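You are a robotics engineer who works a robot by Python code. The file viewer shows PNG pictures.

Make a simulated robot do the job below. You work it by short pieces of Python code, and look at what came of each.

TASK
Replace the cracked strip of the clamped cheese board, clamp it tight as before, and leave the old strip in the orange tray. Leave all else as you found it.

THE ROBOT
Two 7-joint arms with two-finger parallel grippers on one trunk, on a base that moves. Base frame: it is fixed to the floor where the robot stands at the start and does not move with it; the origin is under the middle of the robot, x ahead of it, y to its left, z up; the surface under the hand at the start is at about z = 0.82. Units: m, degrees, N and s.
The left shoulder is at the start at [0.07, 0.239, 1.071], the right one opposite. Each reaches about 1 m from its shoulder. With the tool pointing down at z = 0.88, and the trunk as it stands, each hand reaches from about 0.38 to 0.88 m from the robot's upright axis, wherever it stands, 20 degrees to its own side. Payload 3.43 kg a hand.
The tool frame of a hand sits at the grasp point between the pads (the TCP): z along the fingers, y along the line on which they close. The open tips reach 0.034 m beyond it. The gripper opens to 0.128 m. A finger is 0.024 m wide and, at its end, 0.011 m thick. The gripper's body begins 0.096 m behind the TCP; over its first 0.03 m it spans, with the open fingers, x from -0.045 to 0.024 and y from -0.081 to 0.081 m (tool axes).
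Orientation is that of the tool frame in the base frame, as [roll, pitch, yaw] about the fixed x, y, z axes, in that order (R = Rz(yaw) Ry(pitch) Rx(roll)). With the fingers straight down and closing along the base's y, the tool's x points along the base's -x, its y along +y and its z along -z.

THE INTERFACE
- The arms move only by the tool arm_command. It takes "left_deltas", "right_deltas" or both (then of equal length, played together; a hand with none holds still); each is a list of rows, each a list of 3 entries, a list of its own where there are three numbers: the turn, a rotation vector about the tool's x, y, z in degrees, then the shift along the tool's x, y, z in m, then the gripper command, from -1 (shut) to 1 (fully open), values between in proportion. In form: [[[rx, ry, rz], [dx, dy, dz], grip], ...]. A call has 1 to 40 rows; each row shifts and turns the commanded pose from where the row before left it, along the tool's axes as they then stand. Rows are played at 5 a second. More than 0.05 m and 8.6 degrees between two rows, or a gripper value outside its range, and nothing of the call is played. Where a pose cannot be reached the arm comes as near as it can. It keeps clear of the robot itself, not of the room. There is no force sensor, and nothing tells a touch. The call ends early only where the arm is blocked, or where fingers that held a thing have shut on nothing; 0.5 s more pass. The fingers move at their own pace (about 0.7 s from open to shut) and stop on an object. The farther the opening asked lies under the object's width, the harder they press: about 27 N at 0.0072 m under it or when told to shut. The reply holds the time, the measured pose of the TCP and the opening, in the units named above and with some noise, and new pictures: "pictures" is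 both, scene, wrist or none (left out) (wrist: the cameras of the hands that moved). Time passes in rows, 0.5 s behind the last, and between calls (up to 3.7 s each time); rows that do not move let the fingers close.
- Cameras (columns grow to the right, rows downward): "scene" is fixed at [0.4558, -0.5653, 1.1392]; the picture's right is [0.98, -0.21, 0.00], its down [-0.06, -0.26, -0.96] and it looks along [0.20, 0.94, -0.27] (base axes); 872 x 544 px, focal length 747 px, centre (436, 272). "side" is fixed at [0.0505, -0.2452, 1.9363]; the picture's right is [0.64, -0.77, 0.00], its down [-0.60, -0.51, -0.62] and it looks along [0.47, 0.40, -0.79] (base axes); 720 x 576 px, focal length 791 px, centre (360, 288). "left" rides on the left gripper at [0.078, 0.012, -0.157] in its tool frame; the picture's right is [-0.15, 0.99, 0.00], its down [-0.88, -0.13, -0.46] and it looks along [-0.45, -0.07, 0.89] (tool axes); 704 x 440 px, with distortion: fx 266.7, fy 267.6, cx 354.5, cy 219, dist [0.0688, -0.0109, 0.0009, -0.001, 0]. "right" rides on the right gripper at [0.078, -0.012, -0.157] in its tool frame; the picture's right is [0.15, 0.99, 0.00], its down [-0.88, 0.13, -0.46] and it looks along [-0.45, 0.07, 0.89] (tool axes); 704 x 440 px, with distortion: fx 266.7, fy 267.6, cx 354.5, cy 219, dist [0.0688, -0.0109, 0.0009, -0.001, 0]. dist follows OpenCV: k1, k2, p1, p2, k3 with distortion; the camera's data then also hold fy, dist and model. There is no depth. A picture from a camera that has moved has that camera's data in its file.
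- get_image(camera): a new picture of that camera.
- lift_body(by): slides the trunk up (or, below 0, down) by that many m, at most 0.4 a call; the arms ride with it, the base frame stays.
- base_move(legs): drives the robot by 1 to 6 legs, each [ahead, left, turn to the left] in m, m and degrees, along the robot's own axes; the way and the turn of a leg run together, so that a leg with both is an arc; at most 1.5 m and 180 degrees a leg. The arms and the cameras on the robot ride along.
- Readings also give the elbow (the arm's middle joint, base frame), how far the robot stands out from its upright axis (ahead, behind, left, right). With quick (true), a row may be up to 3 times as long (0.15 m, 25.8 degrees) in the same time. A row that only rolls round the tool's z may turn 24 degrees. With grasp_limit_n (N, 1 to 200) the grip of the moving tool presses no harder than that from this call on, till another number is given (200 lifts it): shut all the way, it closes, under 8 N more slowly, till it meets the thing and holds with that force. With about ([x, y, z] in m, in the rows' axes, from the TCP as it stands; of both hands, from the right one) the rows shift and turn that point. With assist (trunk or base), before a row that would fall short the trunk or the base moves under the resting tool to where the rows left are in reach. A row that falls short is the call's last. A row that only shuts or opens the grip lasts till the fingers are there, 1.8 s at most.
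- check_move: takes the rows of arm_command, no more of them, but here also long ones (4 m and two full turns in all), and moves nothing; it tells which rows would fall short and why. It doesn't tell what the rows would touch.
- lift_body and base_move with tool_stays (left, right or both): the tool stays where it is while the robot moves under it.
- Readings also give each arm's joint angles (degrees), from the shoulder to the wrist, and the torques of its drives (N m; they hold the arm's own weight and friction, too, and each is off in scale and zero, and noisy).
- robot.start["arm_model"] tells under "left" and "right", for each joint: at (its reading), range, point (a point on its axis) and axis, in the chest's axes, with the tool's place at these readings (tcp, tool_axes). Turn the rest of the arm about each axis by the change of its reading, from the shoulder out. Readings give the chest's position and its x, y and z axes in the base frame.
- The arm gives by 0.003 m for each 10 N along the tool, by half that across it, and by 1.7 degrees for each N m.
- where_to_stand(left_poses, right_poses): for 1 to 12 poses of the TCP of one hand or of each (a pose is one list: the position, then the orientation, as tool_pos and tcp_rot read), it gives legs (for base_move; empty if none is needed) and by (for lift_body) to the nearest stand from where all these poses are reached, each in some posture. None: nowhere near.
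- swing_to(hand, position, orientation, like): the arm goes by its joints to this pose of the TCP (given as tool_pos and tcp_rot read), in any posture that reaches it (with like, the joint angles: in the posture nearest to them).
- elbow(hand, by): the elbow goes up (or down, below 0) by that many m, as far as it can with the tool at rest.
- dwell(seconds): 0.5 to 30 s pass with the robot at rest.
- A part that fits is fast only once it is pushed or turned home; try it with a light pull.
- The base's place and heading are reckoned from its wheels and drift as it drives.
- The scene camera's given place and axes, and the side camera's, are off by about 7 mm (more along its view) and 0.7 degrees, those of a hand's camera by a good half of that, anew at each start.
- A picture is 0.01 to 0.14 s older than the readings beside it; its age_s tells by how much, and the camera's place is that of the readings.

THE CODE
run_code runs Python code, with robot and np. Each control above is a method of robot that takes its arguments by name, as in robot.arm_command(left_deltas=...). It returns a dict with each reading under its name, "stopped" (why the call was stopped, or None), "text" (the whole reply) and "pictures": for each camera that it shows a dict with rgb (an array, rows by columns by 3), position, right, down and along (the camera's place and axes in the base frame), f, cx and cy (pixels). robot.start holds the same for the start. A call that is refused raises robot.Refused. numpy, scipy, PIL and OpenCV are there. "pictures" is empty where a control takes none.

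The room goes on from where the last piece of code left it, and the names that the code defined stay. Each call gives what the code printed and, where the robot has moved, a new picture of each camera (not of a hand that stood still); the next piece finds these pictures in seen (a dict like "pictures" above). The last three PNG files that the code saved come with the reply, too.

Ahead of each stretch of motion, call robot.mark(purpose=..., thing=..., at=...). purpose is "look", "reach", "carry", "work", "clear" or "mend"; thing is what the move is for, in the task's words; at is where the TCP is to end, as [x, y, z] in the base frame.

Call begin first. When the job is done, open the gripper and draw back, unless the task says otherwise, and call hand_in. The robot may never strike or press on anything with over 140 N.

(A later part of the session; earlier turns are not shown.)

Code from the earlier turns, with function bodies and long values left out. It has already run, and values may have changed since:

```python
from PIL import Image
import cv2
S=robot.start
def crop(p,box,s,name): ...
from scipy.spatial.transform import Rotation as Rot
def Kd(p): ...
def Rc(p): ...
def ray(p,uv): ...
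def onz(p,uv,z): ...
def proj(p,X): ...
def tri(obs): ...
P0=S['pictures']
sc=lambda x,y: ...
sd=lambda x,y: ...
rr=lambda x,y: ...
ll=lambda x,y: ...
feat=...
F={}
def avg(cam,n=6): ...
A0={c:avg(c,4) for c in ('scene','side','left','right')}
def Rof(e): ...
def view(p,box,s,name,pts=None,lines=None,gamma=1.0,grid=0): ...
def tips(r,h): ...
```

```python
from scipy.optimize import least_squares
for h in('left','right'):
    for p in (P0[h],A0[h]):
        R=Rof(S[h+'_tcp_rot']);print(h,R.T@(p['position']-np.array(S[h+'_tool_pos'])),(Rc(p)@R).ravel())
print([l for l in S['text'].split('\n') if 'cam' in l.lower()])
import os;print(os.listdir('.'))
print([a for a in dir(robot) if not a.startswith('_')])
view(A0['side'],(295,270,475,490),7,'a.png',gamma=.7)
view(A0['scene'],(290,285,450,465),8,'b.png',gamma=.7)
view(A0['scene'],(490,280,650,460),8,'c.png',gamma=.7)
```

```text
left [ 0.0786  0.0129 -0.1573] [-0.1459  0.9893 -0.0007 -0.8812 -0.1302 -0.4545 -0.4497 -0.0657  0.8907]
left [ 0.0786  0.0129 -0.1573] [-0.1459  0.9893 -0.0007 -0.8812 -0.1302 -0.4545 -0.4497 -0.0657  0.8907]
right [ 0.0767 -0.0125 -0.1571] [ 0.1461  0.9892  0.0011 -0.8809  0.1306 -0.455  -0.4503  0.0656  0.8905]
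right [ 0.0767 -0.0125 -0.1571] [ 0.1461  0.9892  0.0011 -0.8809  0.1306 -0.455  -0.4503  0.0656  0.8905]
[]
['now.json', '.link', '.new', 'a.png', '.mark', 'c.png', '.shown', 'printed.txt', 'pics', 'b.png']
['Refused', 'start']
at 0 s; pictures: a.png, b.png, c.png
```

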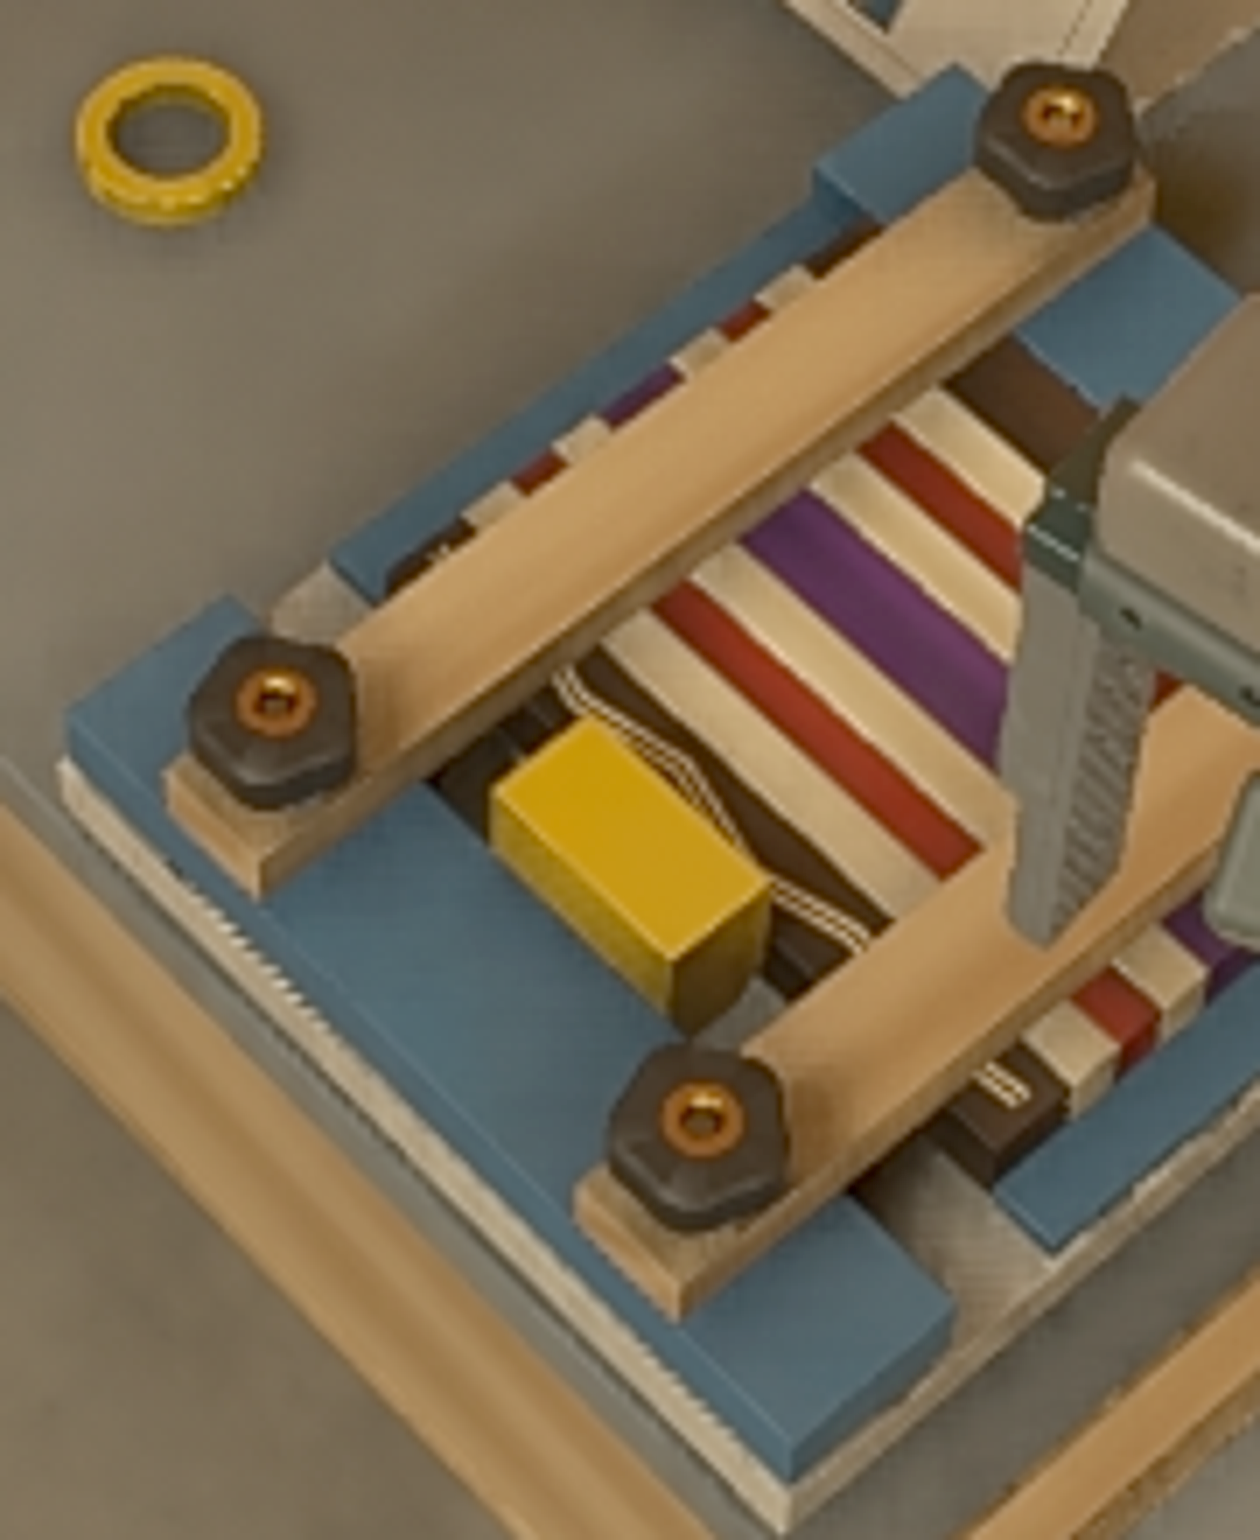

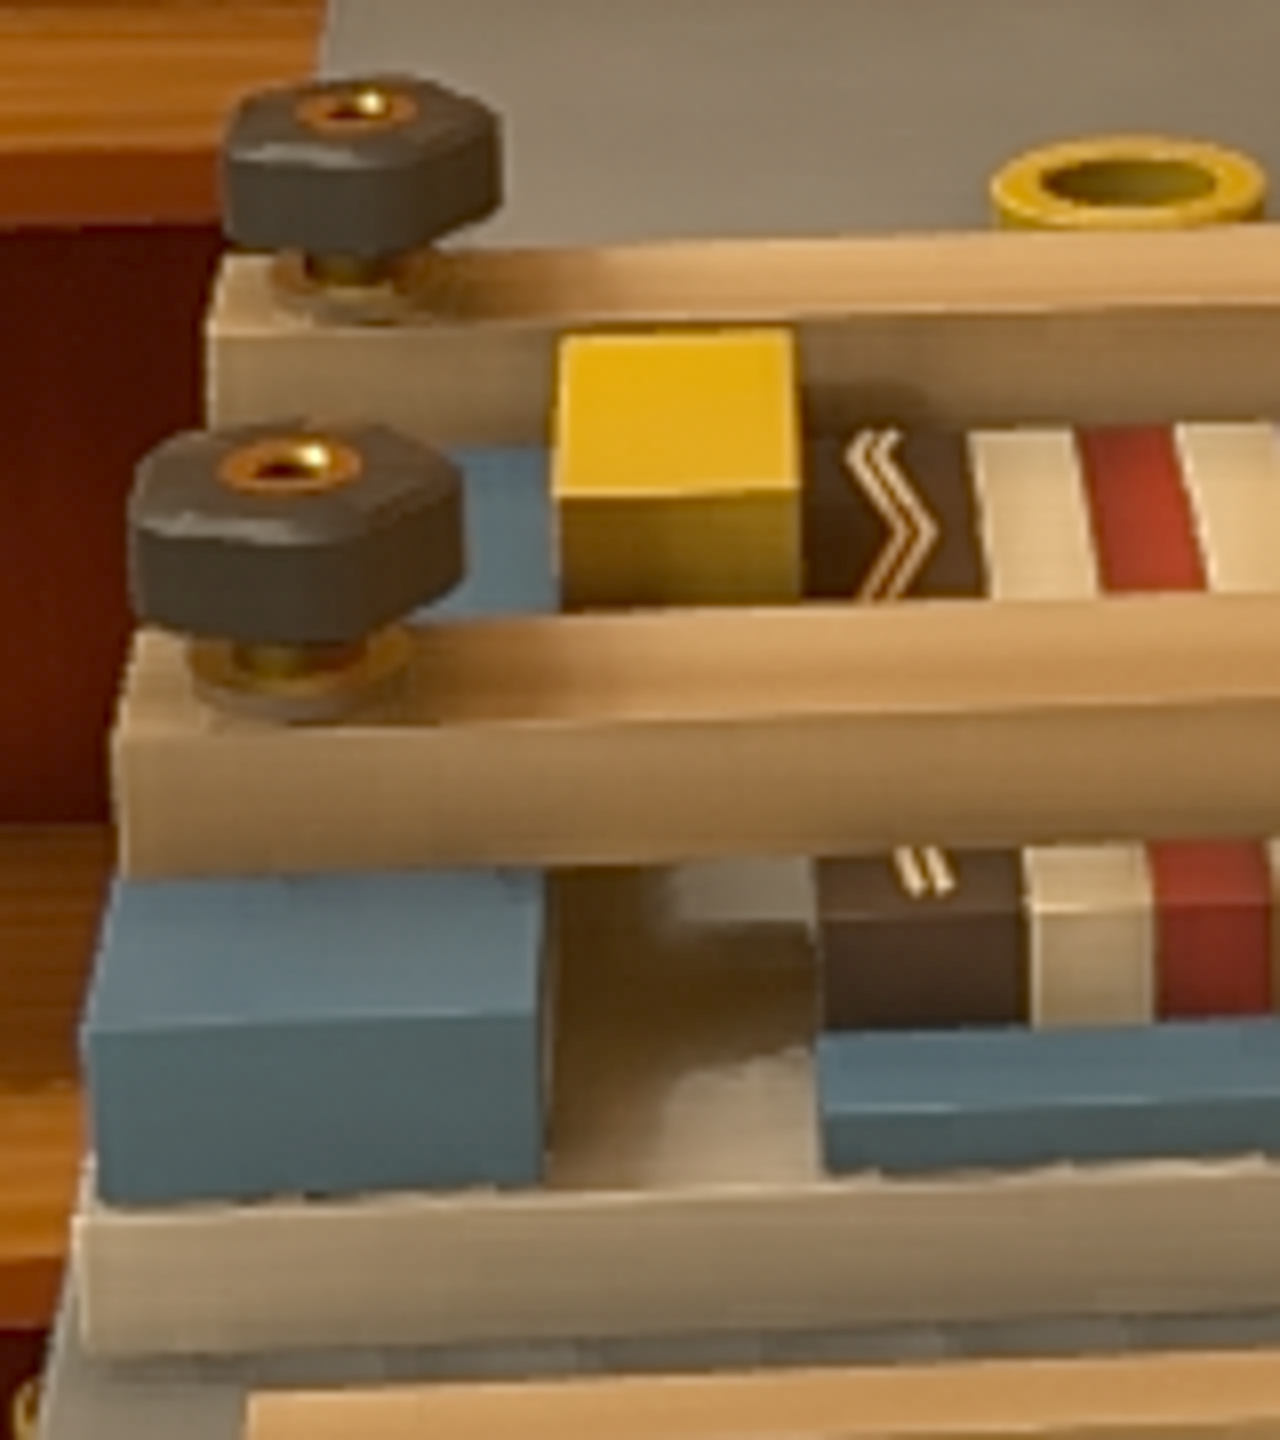

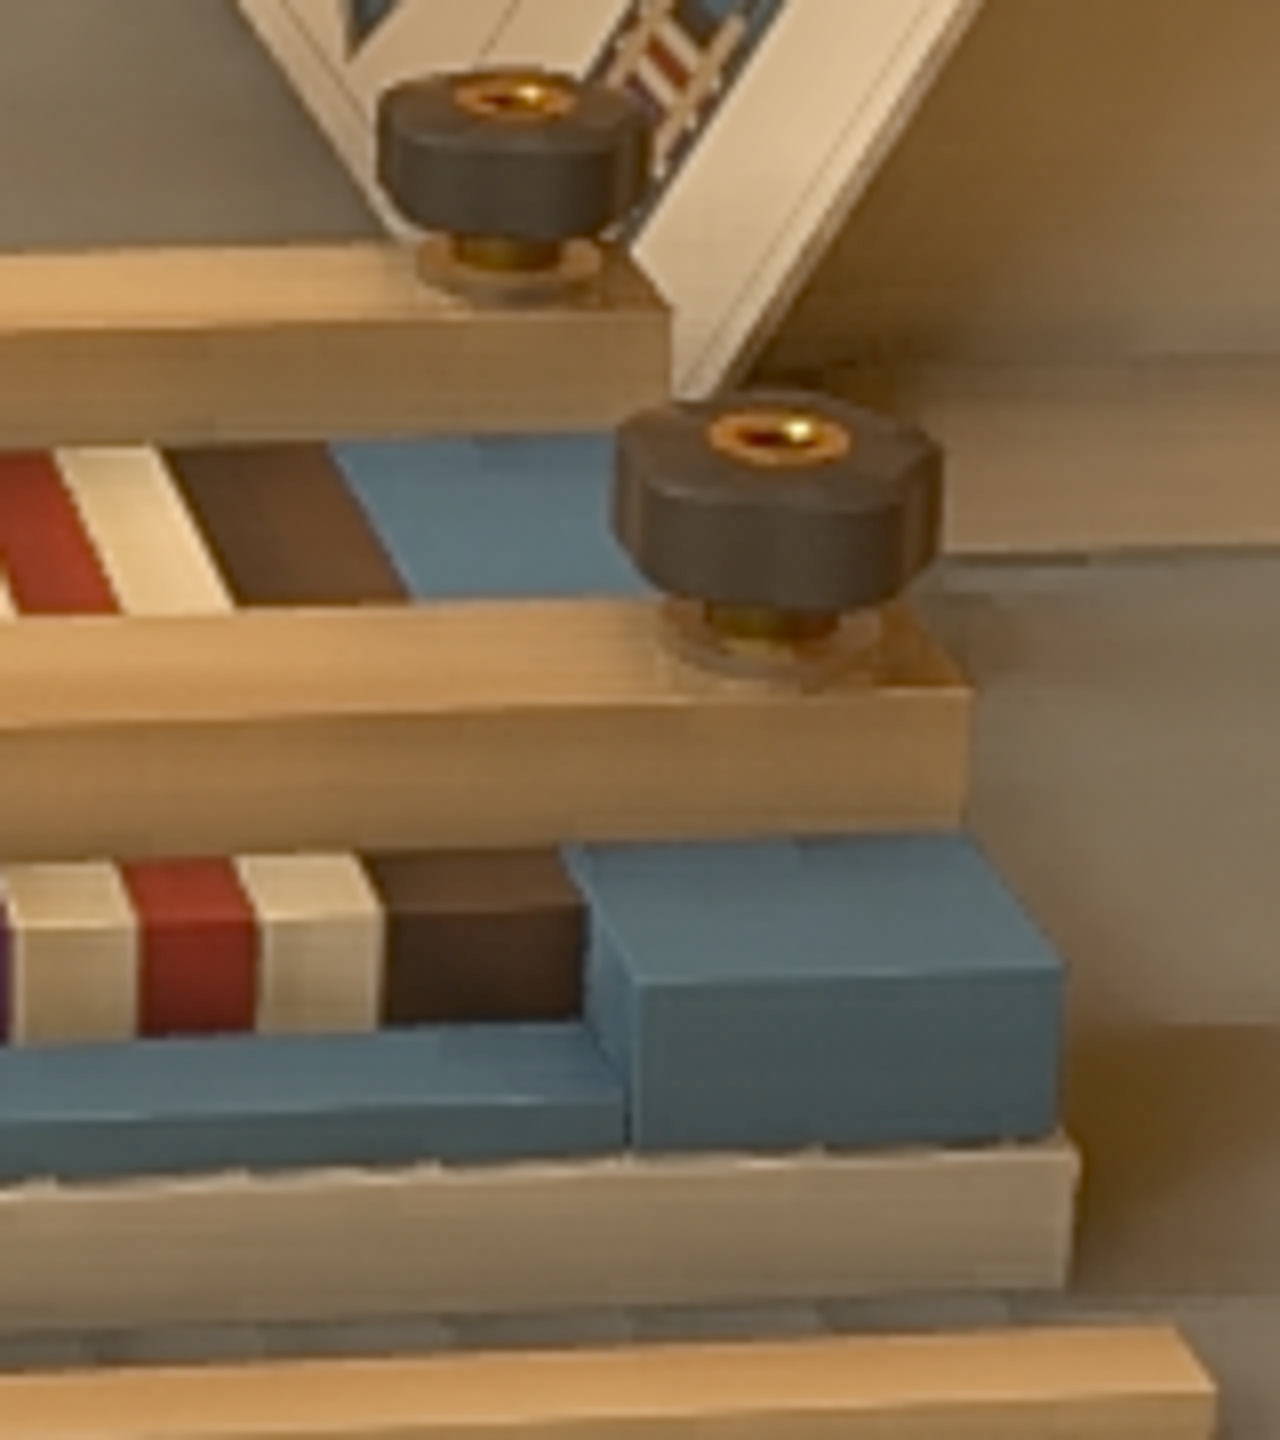

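```python
G0=dict(x0=.532,y0=.128,yaw=-8.7,zt=.823,hp=.015,h=.02,rw=.046,L=.12,g=.029,sw=.022,D=.18,rw2=.046,sl=.1,cv=.07,cw=.016,ch=.016,cu0=-.044,cu1=.222,ku0=-.028,ku1=.21,kz=.08,wv0=-.03,wv1=.03,wz=.057,wu0=0.,wu1=.029,sh=.008,sL=.117,su0=.029,dw=0.,dz=0.,fx=.012)
GP=dict(dw=.002,dz=.0007,fx=.0005)
def J(G,u,v,z):
    a=np.radians(G['yaw']);c,s=np.cos(a),np.sin(a)
    return np.array([G['x0']+c*u-s*v,G['y0']+s*u+c*v,G['zt']+z])
OBS=[]  # (picname, uv, kind, spec, sigma)
PICS={}
def addpic(name,cam,p): PICS[name]=dict(cam=cam,p=p)
for c in A0: addpic(c+'0',c,A0[c])
def ob(pic,org,s,lst,sig=.5):
    for spec,x,y in lst: OBS.append((pic,np.array([org[0]+x/s,org[1]+y/s]),spec,sig))
ob('side0',(295,270),7,[('ku0,cv,kz',275,703),('ku0,-cv,kz',702,1119),('ku1,cv,kz',1061,116),('-rw,L,hp+h',66,711),('0,L,hp+h',227,594),('-rw,-L,hp+h',790,1441),('0,-L,hp+h',954,1298),('-rw,-L,hp',790,1486),('D,L,hp+h',816,167),('D+rw2,L,hp+h',958,62),
('wu0,wv1,wz',492,790),('wu1,wv1,wz',592,716),('wu0,wv0,wz',671,961),('wu1,wv0,wz',771,881),('cu0,cv+cw,hp+h+ch',163,771),('cu0,cv-cw,hp+h+ch',258,860),('cu0,-cv+cw,hp+h+ch',575,1191),('cu0,-cv-cw,hp+h+ch',679,1285),('cu1,cv-cw,hp+h+ch',1157,181),('g,-sl,hp+h',994,1149),('F:ring',170,131)])
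ob('scene0',(290,285),8,[('ku0,cv,kz',355,109),('ku0,-cv,kz',289,466),('-rw,-L,hp+h',84,1034),('0,-L,hp+h',537,1012),('-rw,-L,hp',97,1208),('0,-L,hp',542,1189),('wu0,wv0,wz',555,498),('wu1,wv0,wz',801,486),('wu0,wv1,wz',560,336),('wu1,wv1,wz',792,329),('cu0,-cv-cw,hp+h+ch',114,735),('cu0,-cv-cw,hp+h',124,878),('cu0,cv-cw,hp+h+ch',206,333),('cu0,cv+cw,hp+h+ch',222,257),('g,-sl,hp+h',820,921),('g+sw,-sl,hp+h',1027,908),('su0,-sL,hp+sh',822,1109),('su0,-sL,hp',826,1178),('F:ring',1130,181)])
ob('scene0',(490,280),8,[('ku1,cv,kz',516,99),('ku1,-cv,kz',779,437),('D,-L,hp+h',636,983),('D+rw2,-L,hp+h',1067,966),('D+rw2,-L,hp',1057,1138),('cu1,-cv-cw,hp+h+ch',972,689),('cu1,-cv-cw,hp+h',965,831),('cu1,cv-cw,hp+h+ch',673,308)])
ob('right0',(300,80),4,[('ku0,cv,kz',1108,404),('ku0,-cv,kz',688,279),('ku1,-cv,kz',386,884),('wu0,wv0,wz',729,385),('wu1,wv0,wz',684,468),('wu0,wv1,wz',893,435),('wu1,wv1,wz',845,512),('-rw,-L,hp+h',513,137),('F:washer',109,364),('F:ring',1176,717)])
ob('left0',(0,150),4,[('ku0,-cv,kz',637,236),('wu0,wv0,wz',810,284),('-rw,-L,hp+h',551,134),('-rw,L,hp+h',1216,131),('cu0,-cv-cw,hp+h+ch',621,155),('cu0,-cv+cw,hp+h+ch',723,151),('cu0,cv-cw,hp+h+ch',1016,161),('cu0,cv+cw,hp+h+ch',1109,159),('F:washer',459,361)],.8)
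ob('left0',(0,0),1,[('F:ring',383.5,250.5)])
ob('scene0',(0,0),1,[('F:washer',450,512)]);ob('side0',(290,260),5,[('F:washer',1118,1130)])
# finger corners: ('T',pose name, side, x sign, outer)
CAMT={'left':np.array([.078,.012,-.157]),'right':np.array([.078,-.012,-.157])}
def orth(M):
    u,_,vt=np.linalg.svd(M);return u@vt
CAMR={'left':orth(np.array([[-.146,.9893,0],[-.881,-.1302,-.4548],[-.45,-.066,.8906]])),'right':orth(np.array([[.146,.9893,0],[-.881,.1302,-.4548],[-.45,.066,.8906]]))}
POSE={}
def addpose(name,h,r,p=None):
    R=Rof(r[h+'_tcp_rot']);t=np.array(r[h+'_tool_pos'])
    if p is not None:
        R2=orth(Rc(p).T@CAMR[h]);t2=p['position']-R2@CAMT[h]
        R=orth(R+R2);t=(t+t2)/2
    POSE[name]=(R,t,r[h+'_gripper_width'])
addpose('left0','left',S,P0['left']);addpose('right0','right',S,P0['right'])
ob('right0',(220,140),5,[(('right0',-1,1,0),252,143),(('right0',-1,-1,0),252,292),(('right0',1,1,0),1131,269),(('right0',1,-1,0),1089,405)])
ob('left0',(220,140),5,[(('left0',-1,1,0),238,270),(('left0',-1,-1,0),279,405),(('left0',1,1,0),1103,152),(('left0',1,-1,0),1102,295)])
ob('side0',(160,220),3.5,[(('left0',1,1,0),112,175),(('left0',1,-1,0),150,142),(('right0',1,1,0),996,648),(('right0',-1,1,0),1296,858),(('left0',-1,1,.01),355,350),(('left0',-1,-1,.01),393,316)],1.)
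FREE={'ring':F['ring'],'washer':F['washer']}
CAL={c:np.zeros(6) for c in('scene','side','left','right')}
G=dict(G0);DP={}
_cc={}
def campose(cam,p,cal,pose=None):
    if pose is not None: R0=CAMR[cam]@pose[0].T;t0=pose[1]+pose[0]@CAMT[cam]
    else: R0=orth(Rc(p));t0=np.array(p['position'])
    R=Rot.from_rotvec(cal[:3]).as_matrix()@R0;t=t0+R0.T@cal[3:]
    q=dict(p);q['right'],q['down'],q['along']=R;q['position']=t;return q
def solve(show=True):
    global G,CP
    gk=list(G);fk=list(FREE);ck=list(CAL);pk=list(POSE)
    x0=np.concatenate([[G[k] for k in gk]]+[FREE[k] for k in fk]+[CAL[k] for k in ck]+[DP.get(k,np.zeros(6)) for k in pk])
    def un(x):
        i=len(gk);g=dict(zip(gk,x[:i]));f={};c={};d={}
        for k in fk: f[k]=x[i:i+3];i+=3
        for k in ck: c[k]=x[i:i+6];i+=6
        for k in pk: d[k]=x[i:i+6];i+=6
        return g,f,c,d
    def res(x,det=False):
        g,f,c,d=un(x)
        po={k:(Rot.from_rotvec(d[k][:3]).as_matrix()@POSE[k][0],POSE[k][1]+d[k][3:],POSE[k][2]) for k in pk}
        cp={n:campose(v['cam'],v['p'],c[v['cam']],po.get(n)) for n,v in PICS.items()}
        X={}
        for i,(pic,uv,spec,sig) in enumerate(OBS):
            if isinstance(spec,tuple):
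                R,t,w=po[spec[0]];P=t+R@np.array([spec[2]*g['fx'],spec[1]*(w/2+g['dw']+spec[3]),.034+g['dz']])
            elif spec.startswith('F:'): P=f[spec[2:]]
            else:
                if spec not in _cc:_cc[spec]=compile(spec,'s','eval')
                P=J(g,*eval(_cc[spec],{},g))
            X.setdefault(pic,[]).append((i,P))
        E=np.zeros((len(OBS),2))
        for pic,l in X.items():
            uv=proj(cp[pic],[a[1] for a in l])
            for (i,_),q in zip(l,uv):E[i]=q-OBS[i][1]
        if det: return E,cp
        r=[(E/np.array([o[3] for o in OBS])[:,None]).ravel()]
        r.append([(g[k]-G0[k])/GP.get(k,5 if k=='yaw' else .02) for k in gk])
        for k in ck:
            s=1 if k in('scene','side') else .55
            r.append(c[k]/(s*np.array([.009]*3+[.005,.005,.008])))
        for k in pk: r.append(d[k]/np.array([.001]*3+[.0004]*3))
        return np.concatenate(r)
    o=least_squares(res,x0,loss='soft_l1',f_scale=2,x_scale='jac')
    g,f,c,d=un(o.x);G=g;FREE.update(f);CAL.update(c);DP.update(d)
    E,CP=res(o.x,True)
    sdv=np.sqrt(np.diag(np.linalg.inv(o.jac.T@o.jac)))
    if show:
        print(' '.join(f"{k}={g[k]*(1 if k=='yaw' else 1000):.1f}({s*(1 if k=='yaw' else 1000):.1f})" for k,s in zip(gk,sdv)))
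        for k in ck: print(k,np.degrees(c[k][:3]).round(2),(c[k][3:]*1000).round(1))
        print('rms',np.sqrt((E**2).mean()),FREE)
        for e,ob_ in zip(E,OBS):
            if np.linalg.norm(e)>2.5*ob_[3]: print('  ',ob_[0],ob_[2],e.round(1))
solve()
```

```text
x0=531.6(0.9) y0=124.1(0.6) yaw=-8.4(0.1) zt=823.5(10.1) hp=13.7(10.0) h=21.3(0.4) rw=48.2(0.4) L=119.3(0.4) g=31.2(0.5) sw=23.2(0.6) D=187.4(0.9) rw2=48.8(0.6) sl=99.1(0.7) cv=67.8(0.3) cw=15.7(0.3) ch=18.2(0.4) cu0=-47.6(0.4) cu1=235.3(1.0) ku0=-27.9(0.4) ku1=215.8(0.9) kz=79.3(10.0) wv0=-29.1(0.5) wv1=28.9(0.5) wz=59.5(10.0) wu0=0.8(0.4) wu1=30.5(0.4) sh=8.3(0.7) sL=119.7(1.1) su0=30.8(0.4) dw=0.8(0.4) dz=-0.1(0.7) fx=11.5(0.2)
scene [-0.13 -0.59 -0.52] [ -0.3  -2.9 -23.7]
side [ 0.1   0.09 -0.13] [ 2.1  4.8 -2.5]
left [-0.11  0.03  0.05] [-0.4  0.7  1.6]
right [ 0.2   0.05 -0.08] [-1.9 -0.1  4.9]
rms 0.37063600372283856 {'ring': array([0.6578, 0.3588, 0.8283]), 'washer': array([ 0.5688, -0.108 ,  0.8236])}
at 0 s; pictures: none, as the robot has not moved
```

```python
def axes():
    a=np.radians(G['yaw']);return np.array([np.cos(a),np.sin(a),0]),np.array([-np.sin(a),np.cos(a),0])
def W(u,v,z): 
    X=J(G,u,v,0);X[2]=z;return X
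def UV(X):
    U,V=axes();d=np.array(X)-J(G,0,0,0);return np.array([d@U,d@V,X[2]])
def rect(p,ur,vr,z,res=.00025,gamma=.7,grid=.01):
    # top view: up=+u, left=+v
    us=np.arange(ur[1],ur[0],-res)-res/2;vs=np.arange(vr[1],vr[0],-res)-res/2
    U,V=axes();o=J(G,0,0,0)
    X=o+us[:,None,None]*U+vs[None,:,None]*V;X[...,2]=z
    Xc=(X-p['position'])@Rc(p).T;x=Xc[...,0]/Xc[...,2];y=Xc[...,1]/Xc[...,2]
    K,d=Kd(p);r2=x*x+y*y;k=1+d[0]*r2+d[1]*r2*r2
    xd=x*k+2*d[2]*x*y+d[3]*(r2+2*x*x);yd=y*k+d[2]*(r2+2*y*y)+2*d[3]*x*y
    im=cv2.remap(p['rgb'],(K[0,0]*xd+K[0,2]-.5).astype('f4'),(K[1,1]*yd+K[1,2]-.5).astype('f4'),cv2.INTER_CUBIC)
    im=np.ascontiguousarray((255*(im/255.)**gamma).astype(np.uint8))
    if grid:
        H,Wd=im.shape[:2]
        for u in np.arange(np.ceil(ur[0]/grid),ur[1]/grid)*grid:
            r=int(round((ur[1]-u)/res));cv2.putText(im,f'{u*1000:.0f}',(2,r+4),0,.4,(0,255,255),1)
            for v in np.arange(np.ceil(vr[0]/grid),vr[1]/grid)*grid:
                c=int(round((vr[1]-v)/res));cv2.circle(im,(c,r),1,(0,255,0),-1)
        for v in np.arange(np.ceil(vr[0]/grid),vr[1]/grid)*grid:
            c=int(round((vr[1]-v)/res));cv2.putText(im,f'{v*1000:.0f}',(c-12,H-4),0,.4,(0,255,255),1)
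    return im
def save(im,n): Image.fromarray(im).save(n)
rows=[]
for c in('side0','right0'):
    rows.append(np.hstack([rect(CP[c],(-.058,.002),(s*G['cv']-.03,s*G['cv']+.03),.899,.000125,.5)[:480,:480] for s in(1,-1)]))
save(np.vstack(rows),'a.png')
save(rect(CP['left0'],(-.08,.4),(-.6,.15),.843,.0006,grid=.05),'b.png')
save(rect(CP['right0'],(-.08,.4),(-.6,.15),.843,.0006,grid=.05),'c.png')
```

```text
at 0 s; pictures: a.png, b.png, c.png
```

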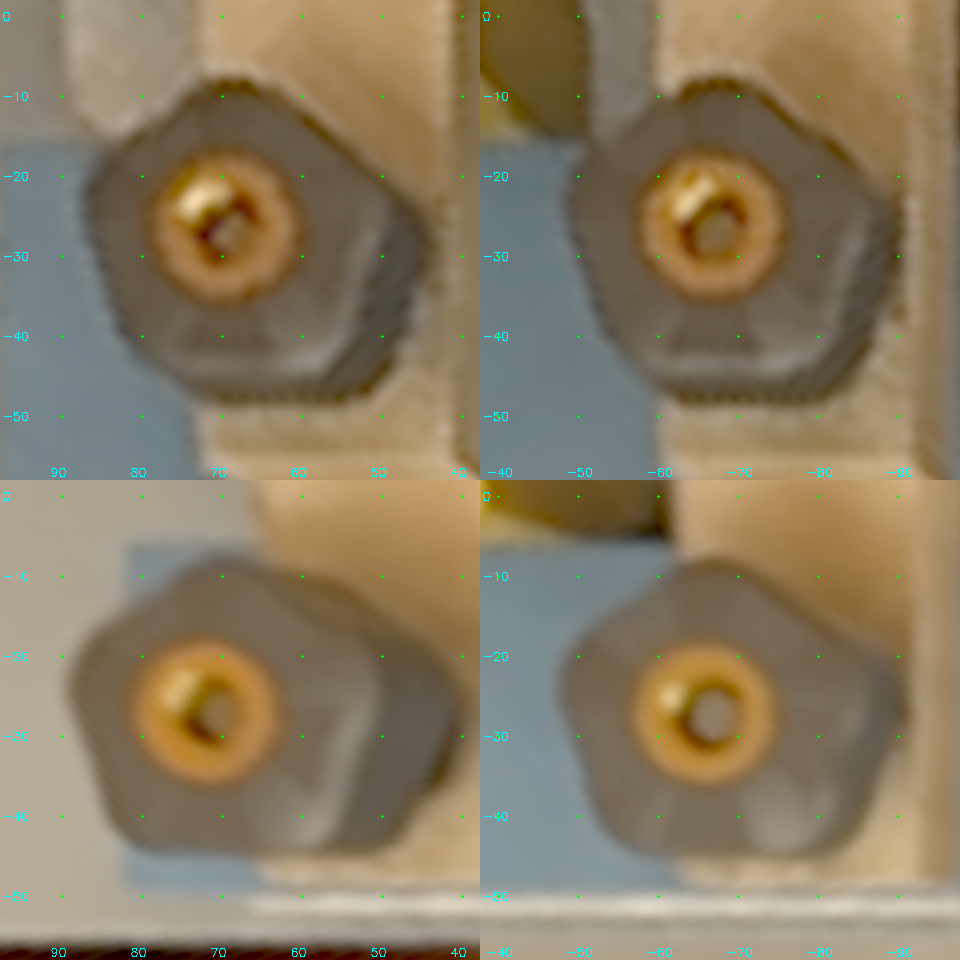

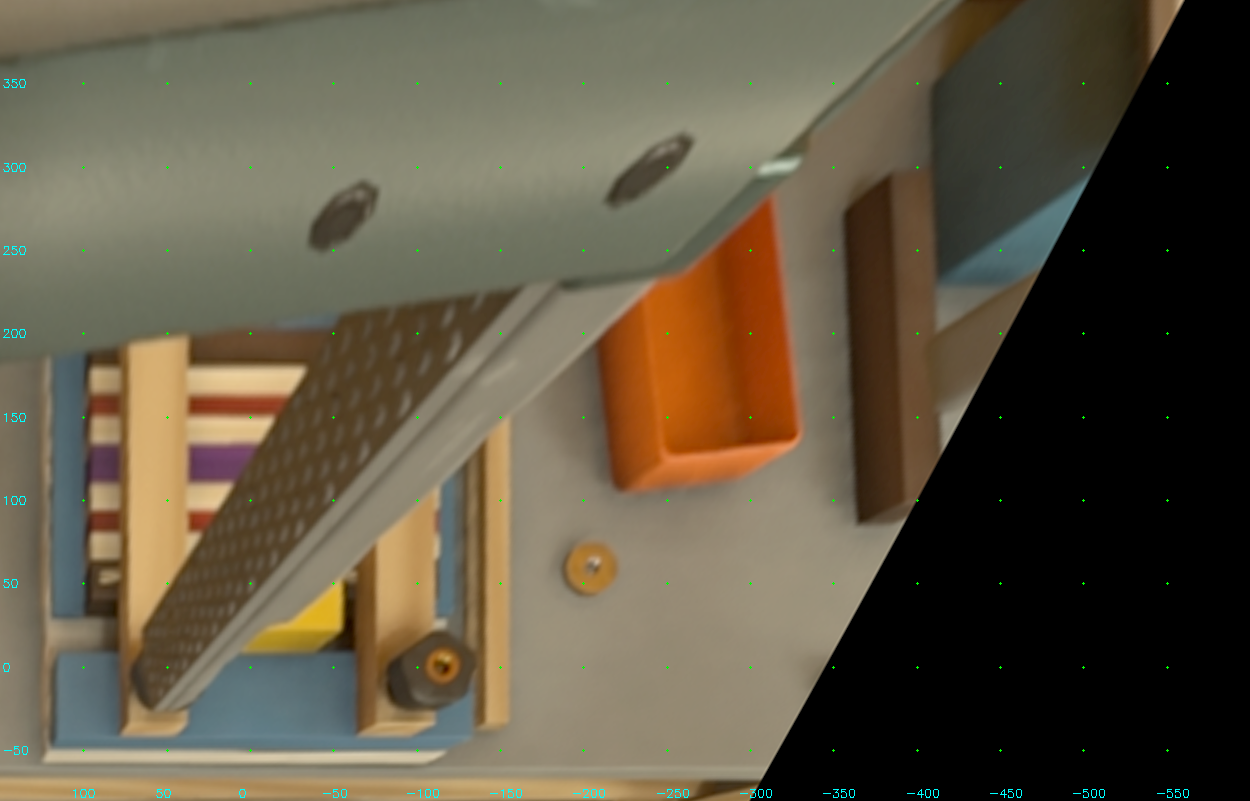

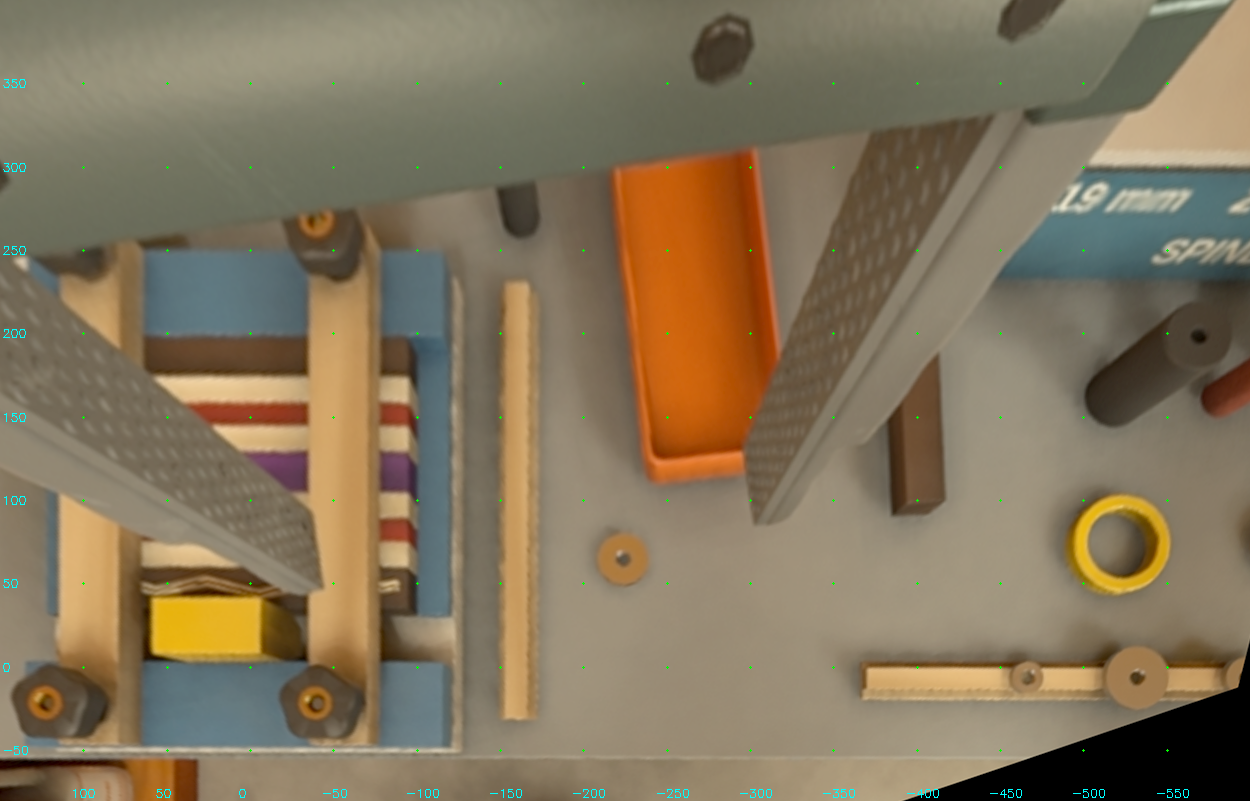

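```python
from scipy.ndimage import gaussian_filter1d
def Rpsi(psi,tilt=(0,0,0)): return Rot.from_rotvec(tilt,degrees=True).as_matrix()@Rof([180,0,psi])
ST={h:dict(p=POSE[h+'0'][1].copy(),psi=180.,w=.128,tilt=np.zeros(3)) for h in('left','right')}
LOG=[]
g_of=lambda w: float(np.clip(w/.064-1,-1,1))
def vec(s): return np.r_[s['p'],s['psi'],s['tilt'],s['w']]
def plan(h,wps,v=.2,om=40,rnd=.25,n=None,start=None):
    cur=dict(start or ST[h]);Q=[vec(cur)];T=[0]
    for wp in wps:
        wp=dict(wp);vv=wp.pop('v',v);oo=wp.pop('om',om);tm=wp.pop('t',0.01);cur.update(wp);q=vec(cur);d=q-Q[-1]
        T.append(T[-1]+max(np.linalg.norm(d[:3])/vv,np.linalg.norm(d[3:7])/oo,tm));Q.append(q)
    Q=np.array(Q);dt=.01;k=max(1,int(2*rnd/dt))
    tt=np.arange(-k*dt,T[-1]+(k+1)*dt,dt)
    X=np.stack([np.convolve(np.interp(tt,T,Q[:,i]),np.ones(k)/k,'valid') for i in range(8)],1)
    m=n or int(np.ceil(len(X)*dt/.2))
    idx=np.linspace(0,len(X)-1,m+1)
    X=np.stack([np.interp(idx,np.arange(len(X)),X[:,i]) for i in range(8)],1);X[0]=Q[0];X[-1]=Q[-1]
    return X
def torows(X):
    rows=[]
    for a,b in zip(X[:-1],X[1:]):
        Ra,Rb=Rpsi(a[3],a[4:7]),Rpsi(b[3],b[4:7])
        rows.append([np.round(Rot.from_matrix(Ra.T@Rb).as_rotvec(degrees=True),6).tolist(),np.round(Ra.T@(b[:3]-a[:3]),7).tolist(),g_of(b[7])])
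    return rows
def report(r,hs):
    for h in hs:
        s=ST[h];e=np.array(r[h+'_tool_pos'])-s['p'];U,V=axes()
        er=Rot.from_matrix(Rof(r[h+'_tcp_rot'])@Rpsi(s['psi'],s['tilt']).T).as_rotvec(degrees=True)
        print(h,'t',r['time'],'cmd uvz',(UV(s['p'])*1000).round(1),'psi',round(s['psi'],1),'| err uvz',(np.array([e@U,e@V,e[2]])*1000).round(1),'rot',er.round(2),'w',r[h+'_gripper_width'],'stop',r['stopped'])
        print('    q',r[h+'_joint angles'],'tau',r[h+'_joint torques'],'chest',r['chest position'],'base',r['robot x, y, heading'])
def play(left=None,right=None,quiet=False,**kw):
    global last
    X={h:x for h,x in(('left',left),('right',right)) if x is not None}
    n=max(len(x) for x in X.values())
    for h in X: X[h]=np.vstack([X[h]]+[X[h][-1:]]*(n-len(X[h])))
    r=robot.arm_command(**{h+'_deltas':torows(x) for h,x in X.items()},**kw)
    for h,x in X.items(): ST[h]=dict(p=x[-1,:3].copy(),psi=x[-1,3],tilt=x[-1,4:7].copy(),w=x[-1,7])
    LOG.append(({h:dict(ST[h]) for h in ST},{k:v for k,v in r.items() if k!='pictures'},X));last=r
    if not quiet or r['stopped']: report(r,X)
    if r['stopped']: print(r['text']); raise RuntimeError('stopped')
    return r
def go(h,wps,kw={},**a): return play(**{h:plan(h,wps,**a)},**kw)
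def grip(h,w,**kw):
    a=vec(ST[h]);b=a.copy();b[7]=w;return play(**{h:np.array([a,b])},**kw)
def check(h,wps):
    cur=dict(ST[h]);Q=[vec(cur)]
    for wp in wps: cur.update({k:v for k,v in wp.items() if k in cur});Q.append(vec(cur))
    print(robot.check_move(**{h+'_deltas':torows(np.array(Q))})['text'])
def mark(purpose,thing,at): robot.mark(purpose=purpose,thing=thing,at=[round(float(a),4) for a in at])
Y=G['yaw']
kR=W(G['ku0'],-G['cv'],.918);kL=W(G['ku0'],G['cv'],.918)
check('right',[dict(p=kR+[0,0,.06],psi=Y+90),dict(p=kR),dict(psi=Y+150),dict(psi=Y+210),dict(psi=Y+240),dict(psi=Y+270),dict(p=kR+[0,0,.06])])
check('left',[dict(p=kL+[0,0,.06],psi=Y+90),dict(p=kL),dict(psi=Y+150),dict(psi=Y+210),dict(psi=Y+240),dict(psi=Y+270),dict(p=kL+[0,0,.06]),dict(p=W(.015,0,.97)),dict(p=W(.015,0,.896))])
check('right',[dict(p=W(.04,0,.95),psi=Y+90),dict(p=W(.04,0,.89)),dict(p=W(.015,-.13,.875)),dict(p=W(.015,-.33,.875)),dict(p=W(.14,-.28,.93),psi=Y),dict(p=W(.14,-.28,.865)),dict(p=W(.1,-.4,.86))])
```

```text
every row is in reach
every row is in reach
every row is in reach
at 0 s; pictures: scene, side
```

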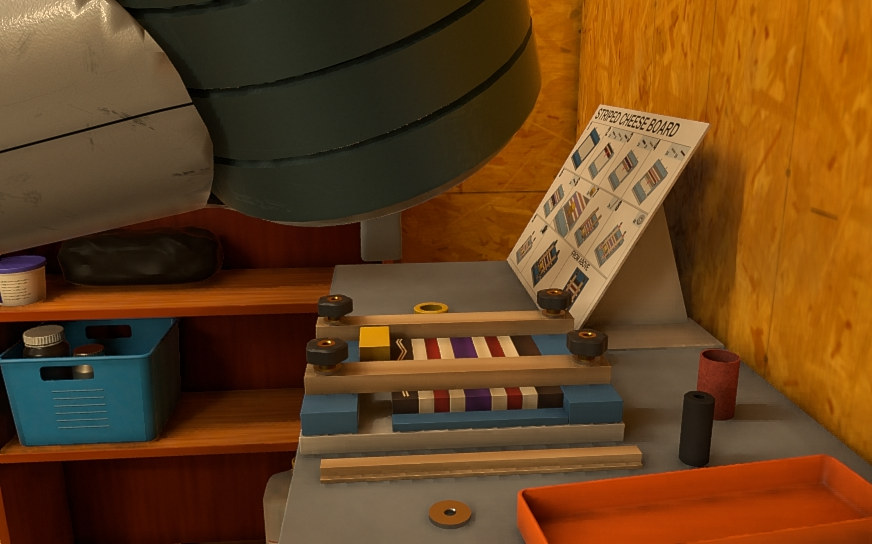

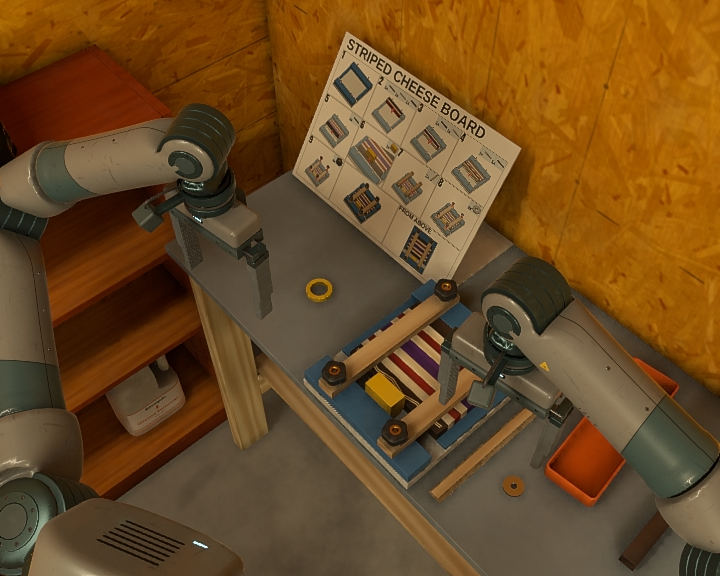

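```python
mark('reach','near right clamp knob',kR)
r=go('right',[dict(p=W(G['ku0']+.001,-G['cv'],.96),psi=Y+90,w=.058)])
def snap(name,cams,r=None):
    r=r or last
    for c in cams:
        p=robot.get_image(camera=c)['pictures'][c];addpic(c+name,c,p)
        if c in('left','right'): addpose(c+name,c,r,p)
        CP[c+name]=campose(c,p,CAL[c],POSE.get(c+name))
def box(u0,u1,v0,v1,z): 
    c=[W(u0,v0,z),W(u1,v0,z),W(u1,v1,z),W(u0,v1,z)];return [(c[i],c[(i+1)%4]) for i in range(4)]
def model():
    g=G;z=g['zt']+g['hp']+g['h']
    L=box(-g['rw'],0,-g['L'],g['L'],z)+box(g['D'],g['D']+g['rw2'],-g['L'],g['L'],z)+box(g['wu0'],g['wu1'],g['wv0'],g['wv1'],g['zt']+g['wz'])+box(g['g'],g['g']+g['sw'],-g['sl'],g['sl'],z)
    for s in(1,-1): L+=box(g['cu0'],g['cu1'],s*g['cv']-g['cw'],s*g['cv']+g['cw'],z+g['ch'])
    return L
snap('1',['right','scene','side'])
view(CP['right1'],(130,0,470,300),4.4,'a.png',gamma=.7)
view(CP['right1'],(130,0,470,300),3,'b.png',lines=model(),pts=tips(r,'right'),gamma=.7)
view(CP['scene1'],(250,260,410,380),7,'c.png',pts=tips(r,'right'),gamma=.7)
```

```text
right t 3.6 cmd uvz [-26.9 -67.8 960. ] psi 81.6 | err uvz [ 0.7 -0.1 -0.9] rot [-0.18  0.13 -0.27] w 0.0588 stop None
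    q [110.7, 9.4, -94.6, 102.8, -70.3, 84.6, 10.3] tau [21.39, 2.36, 8.74, -2.56, 0.23, 0.28, 0.21] chest [0.0034, 0.0019, 1.0699] base [-0.0034, -0.002, -0.1]
at 4 s; pictures: scene, right, side, a.png, b.png, c.png
```

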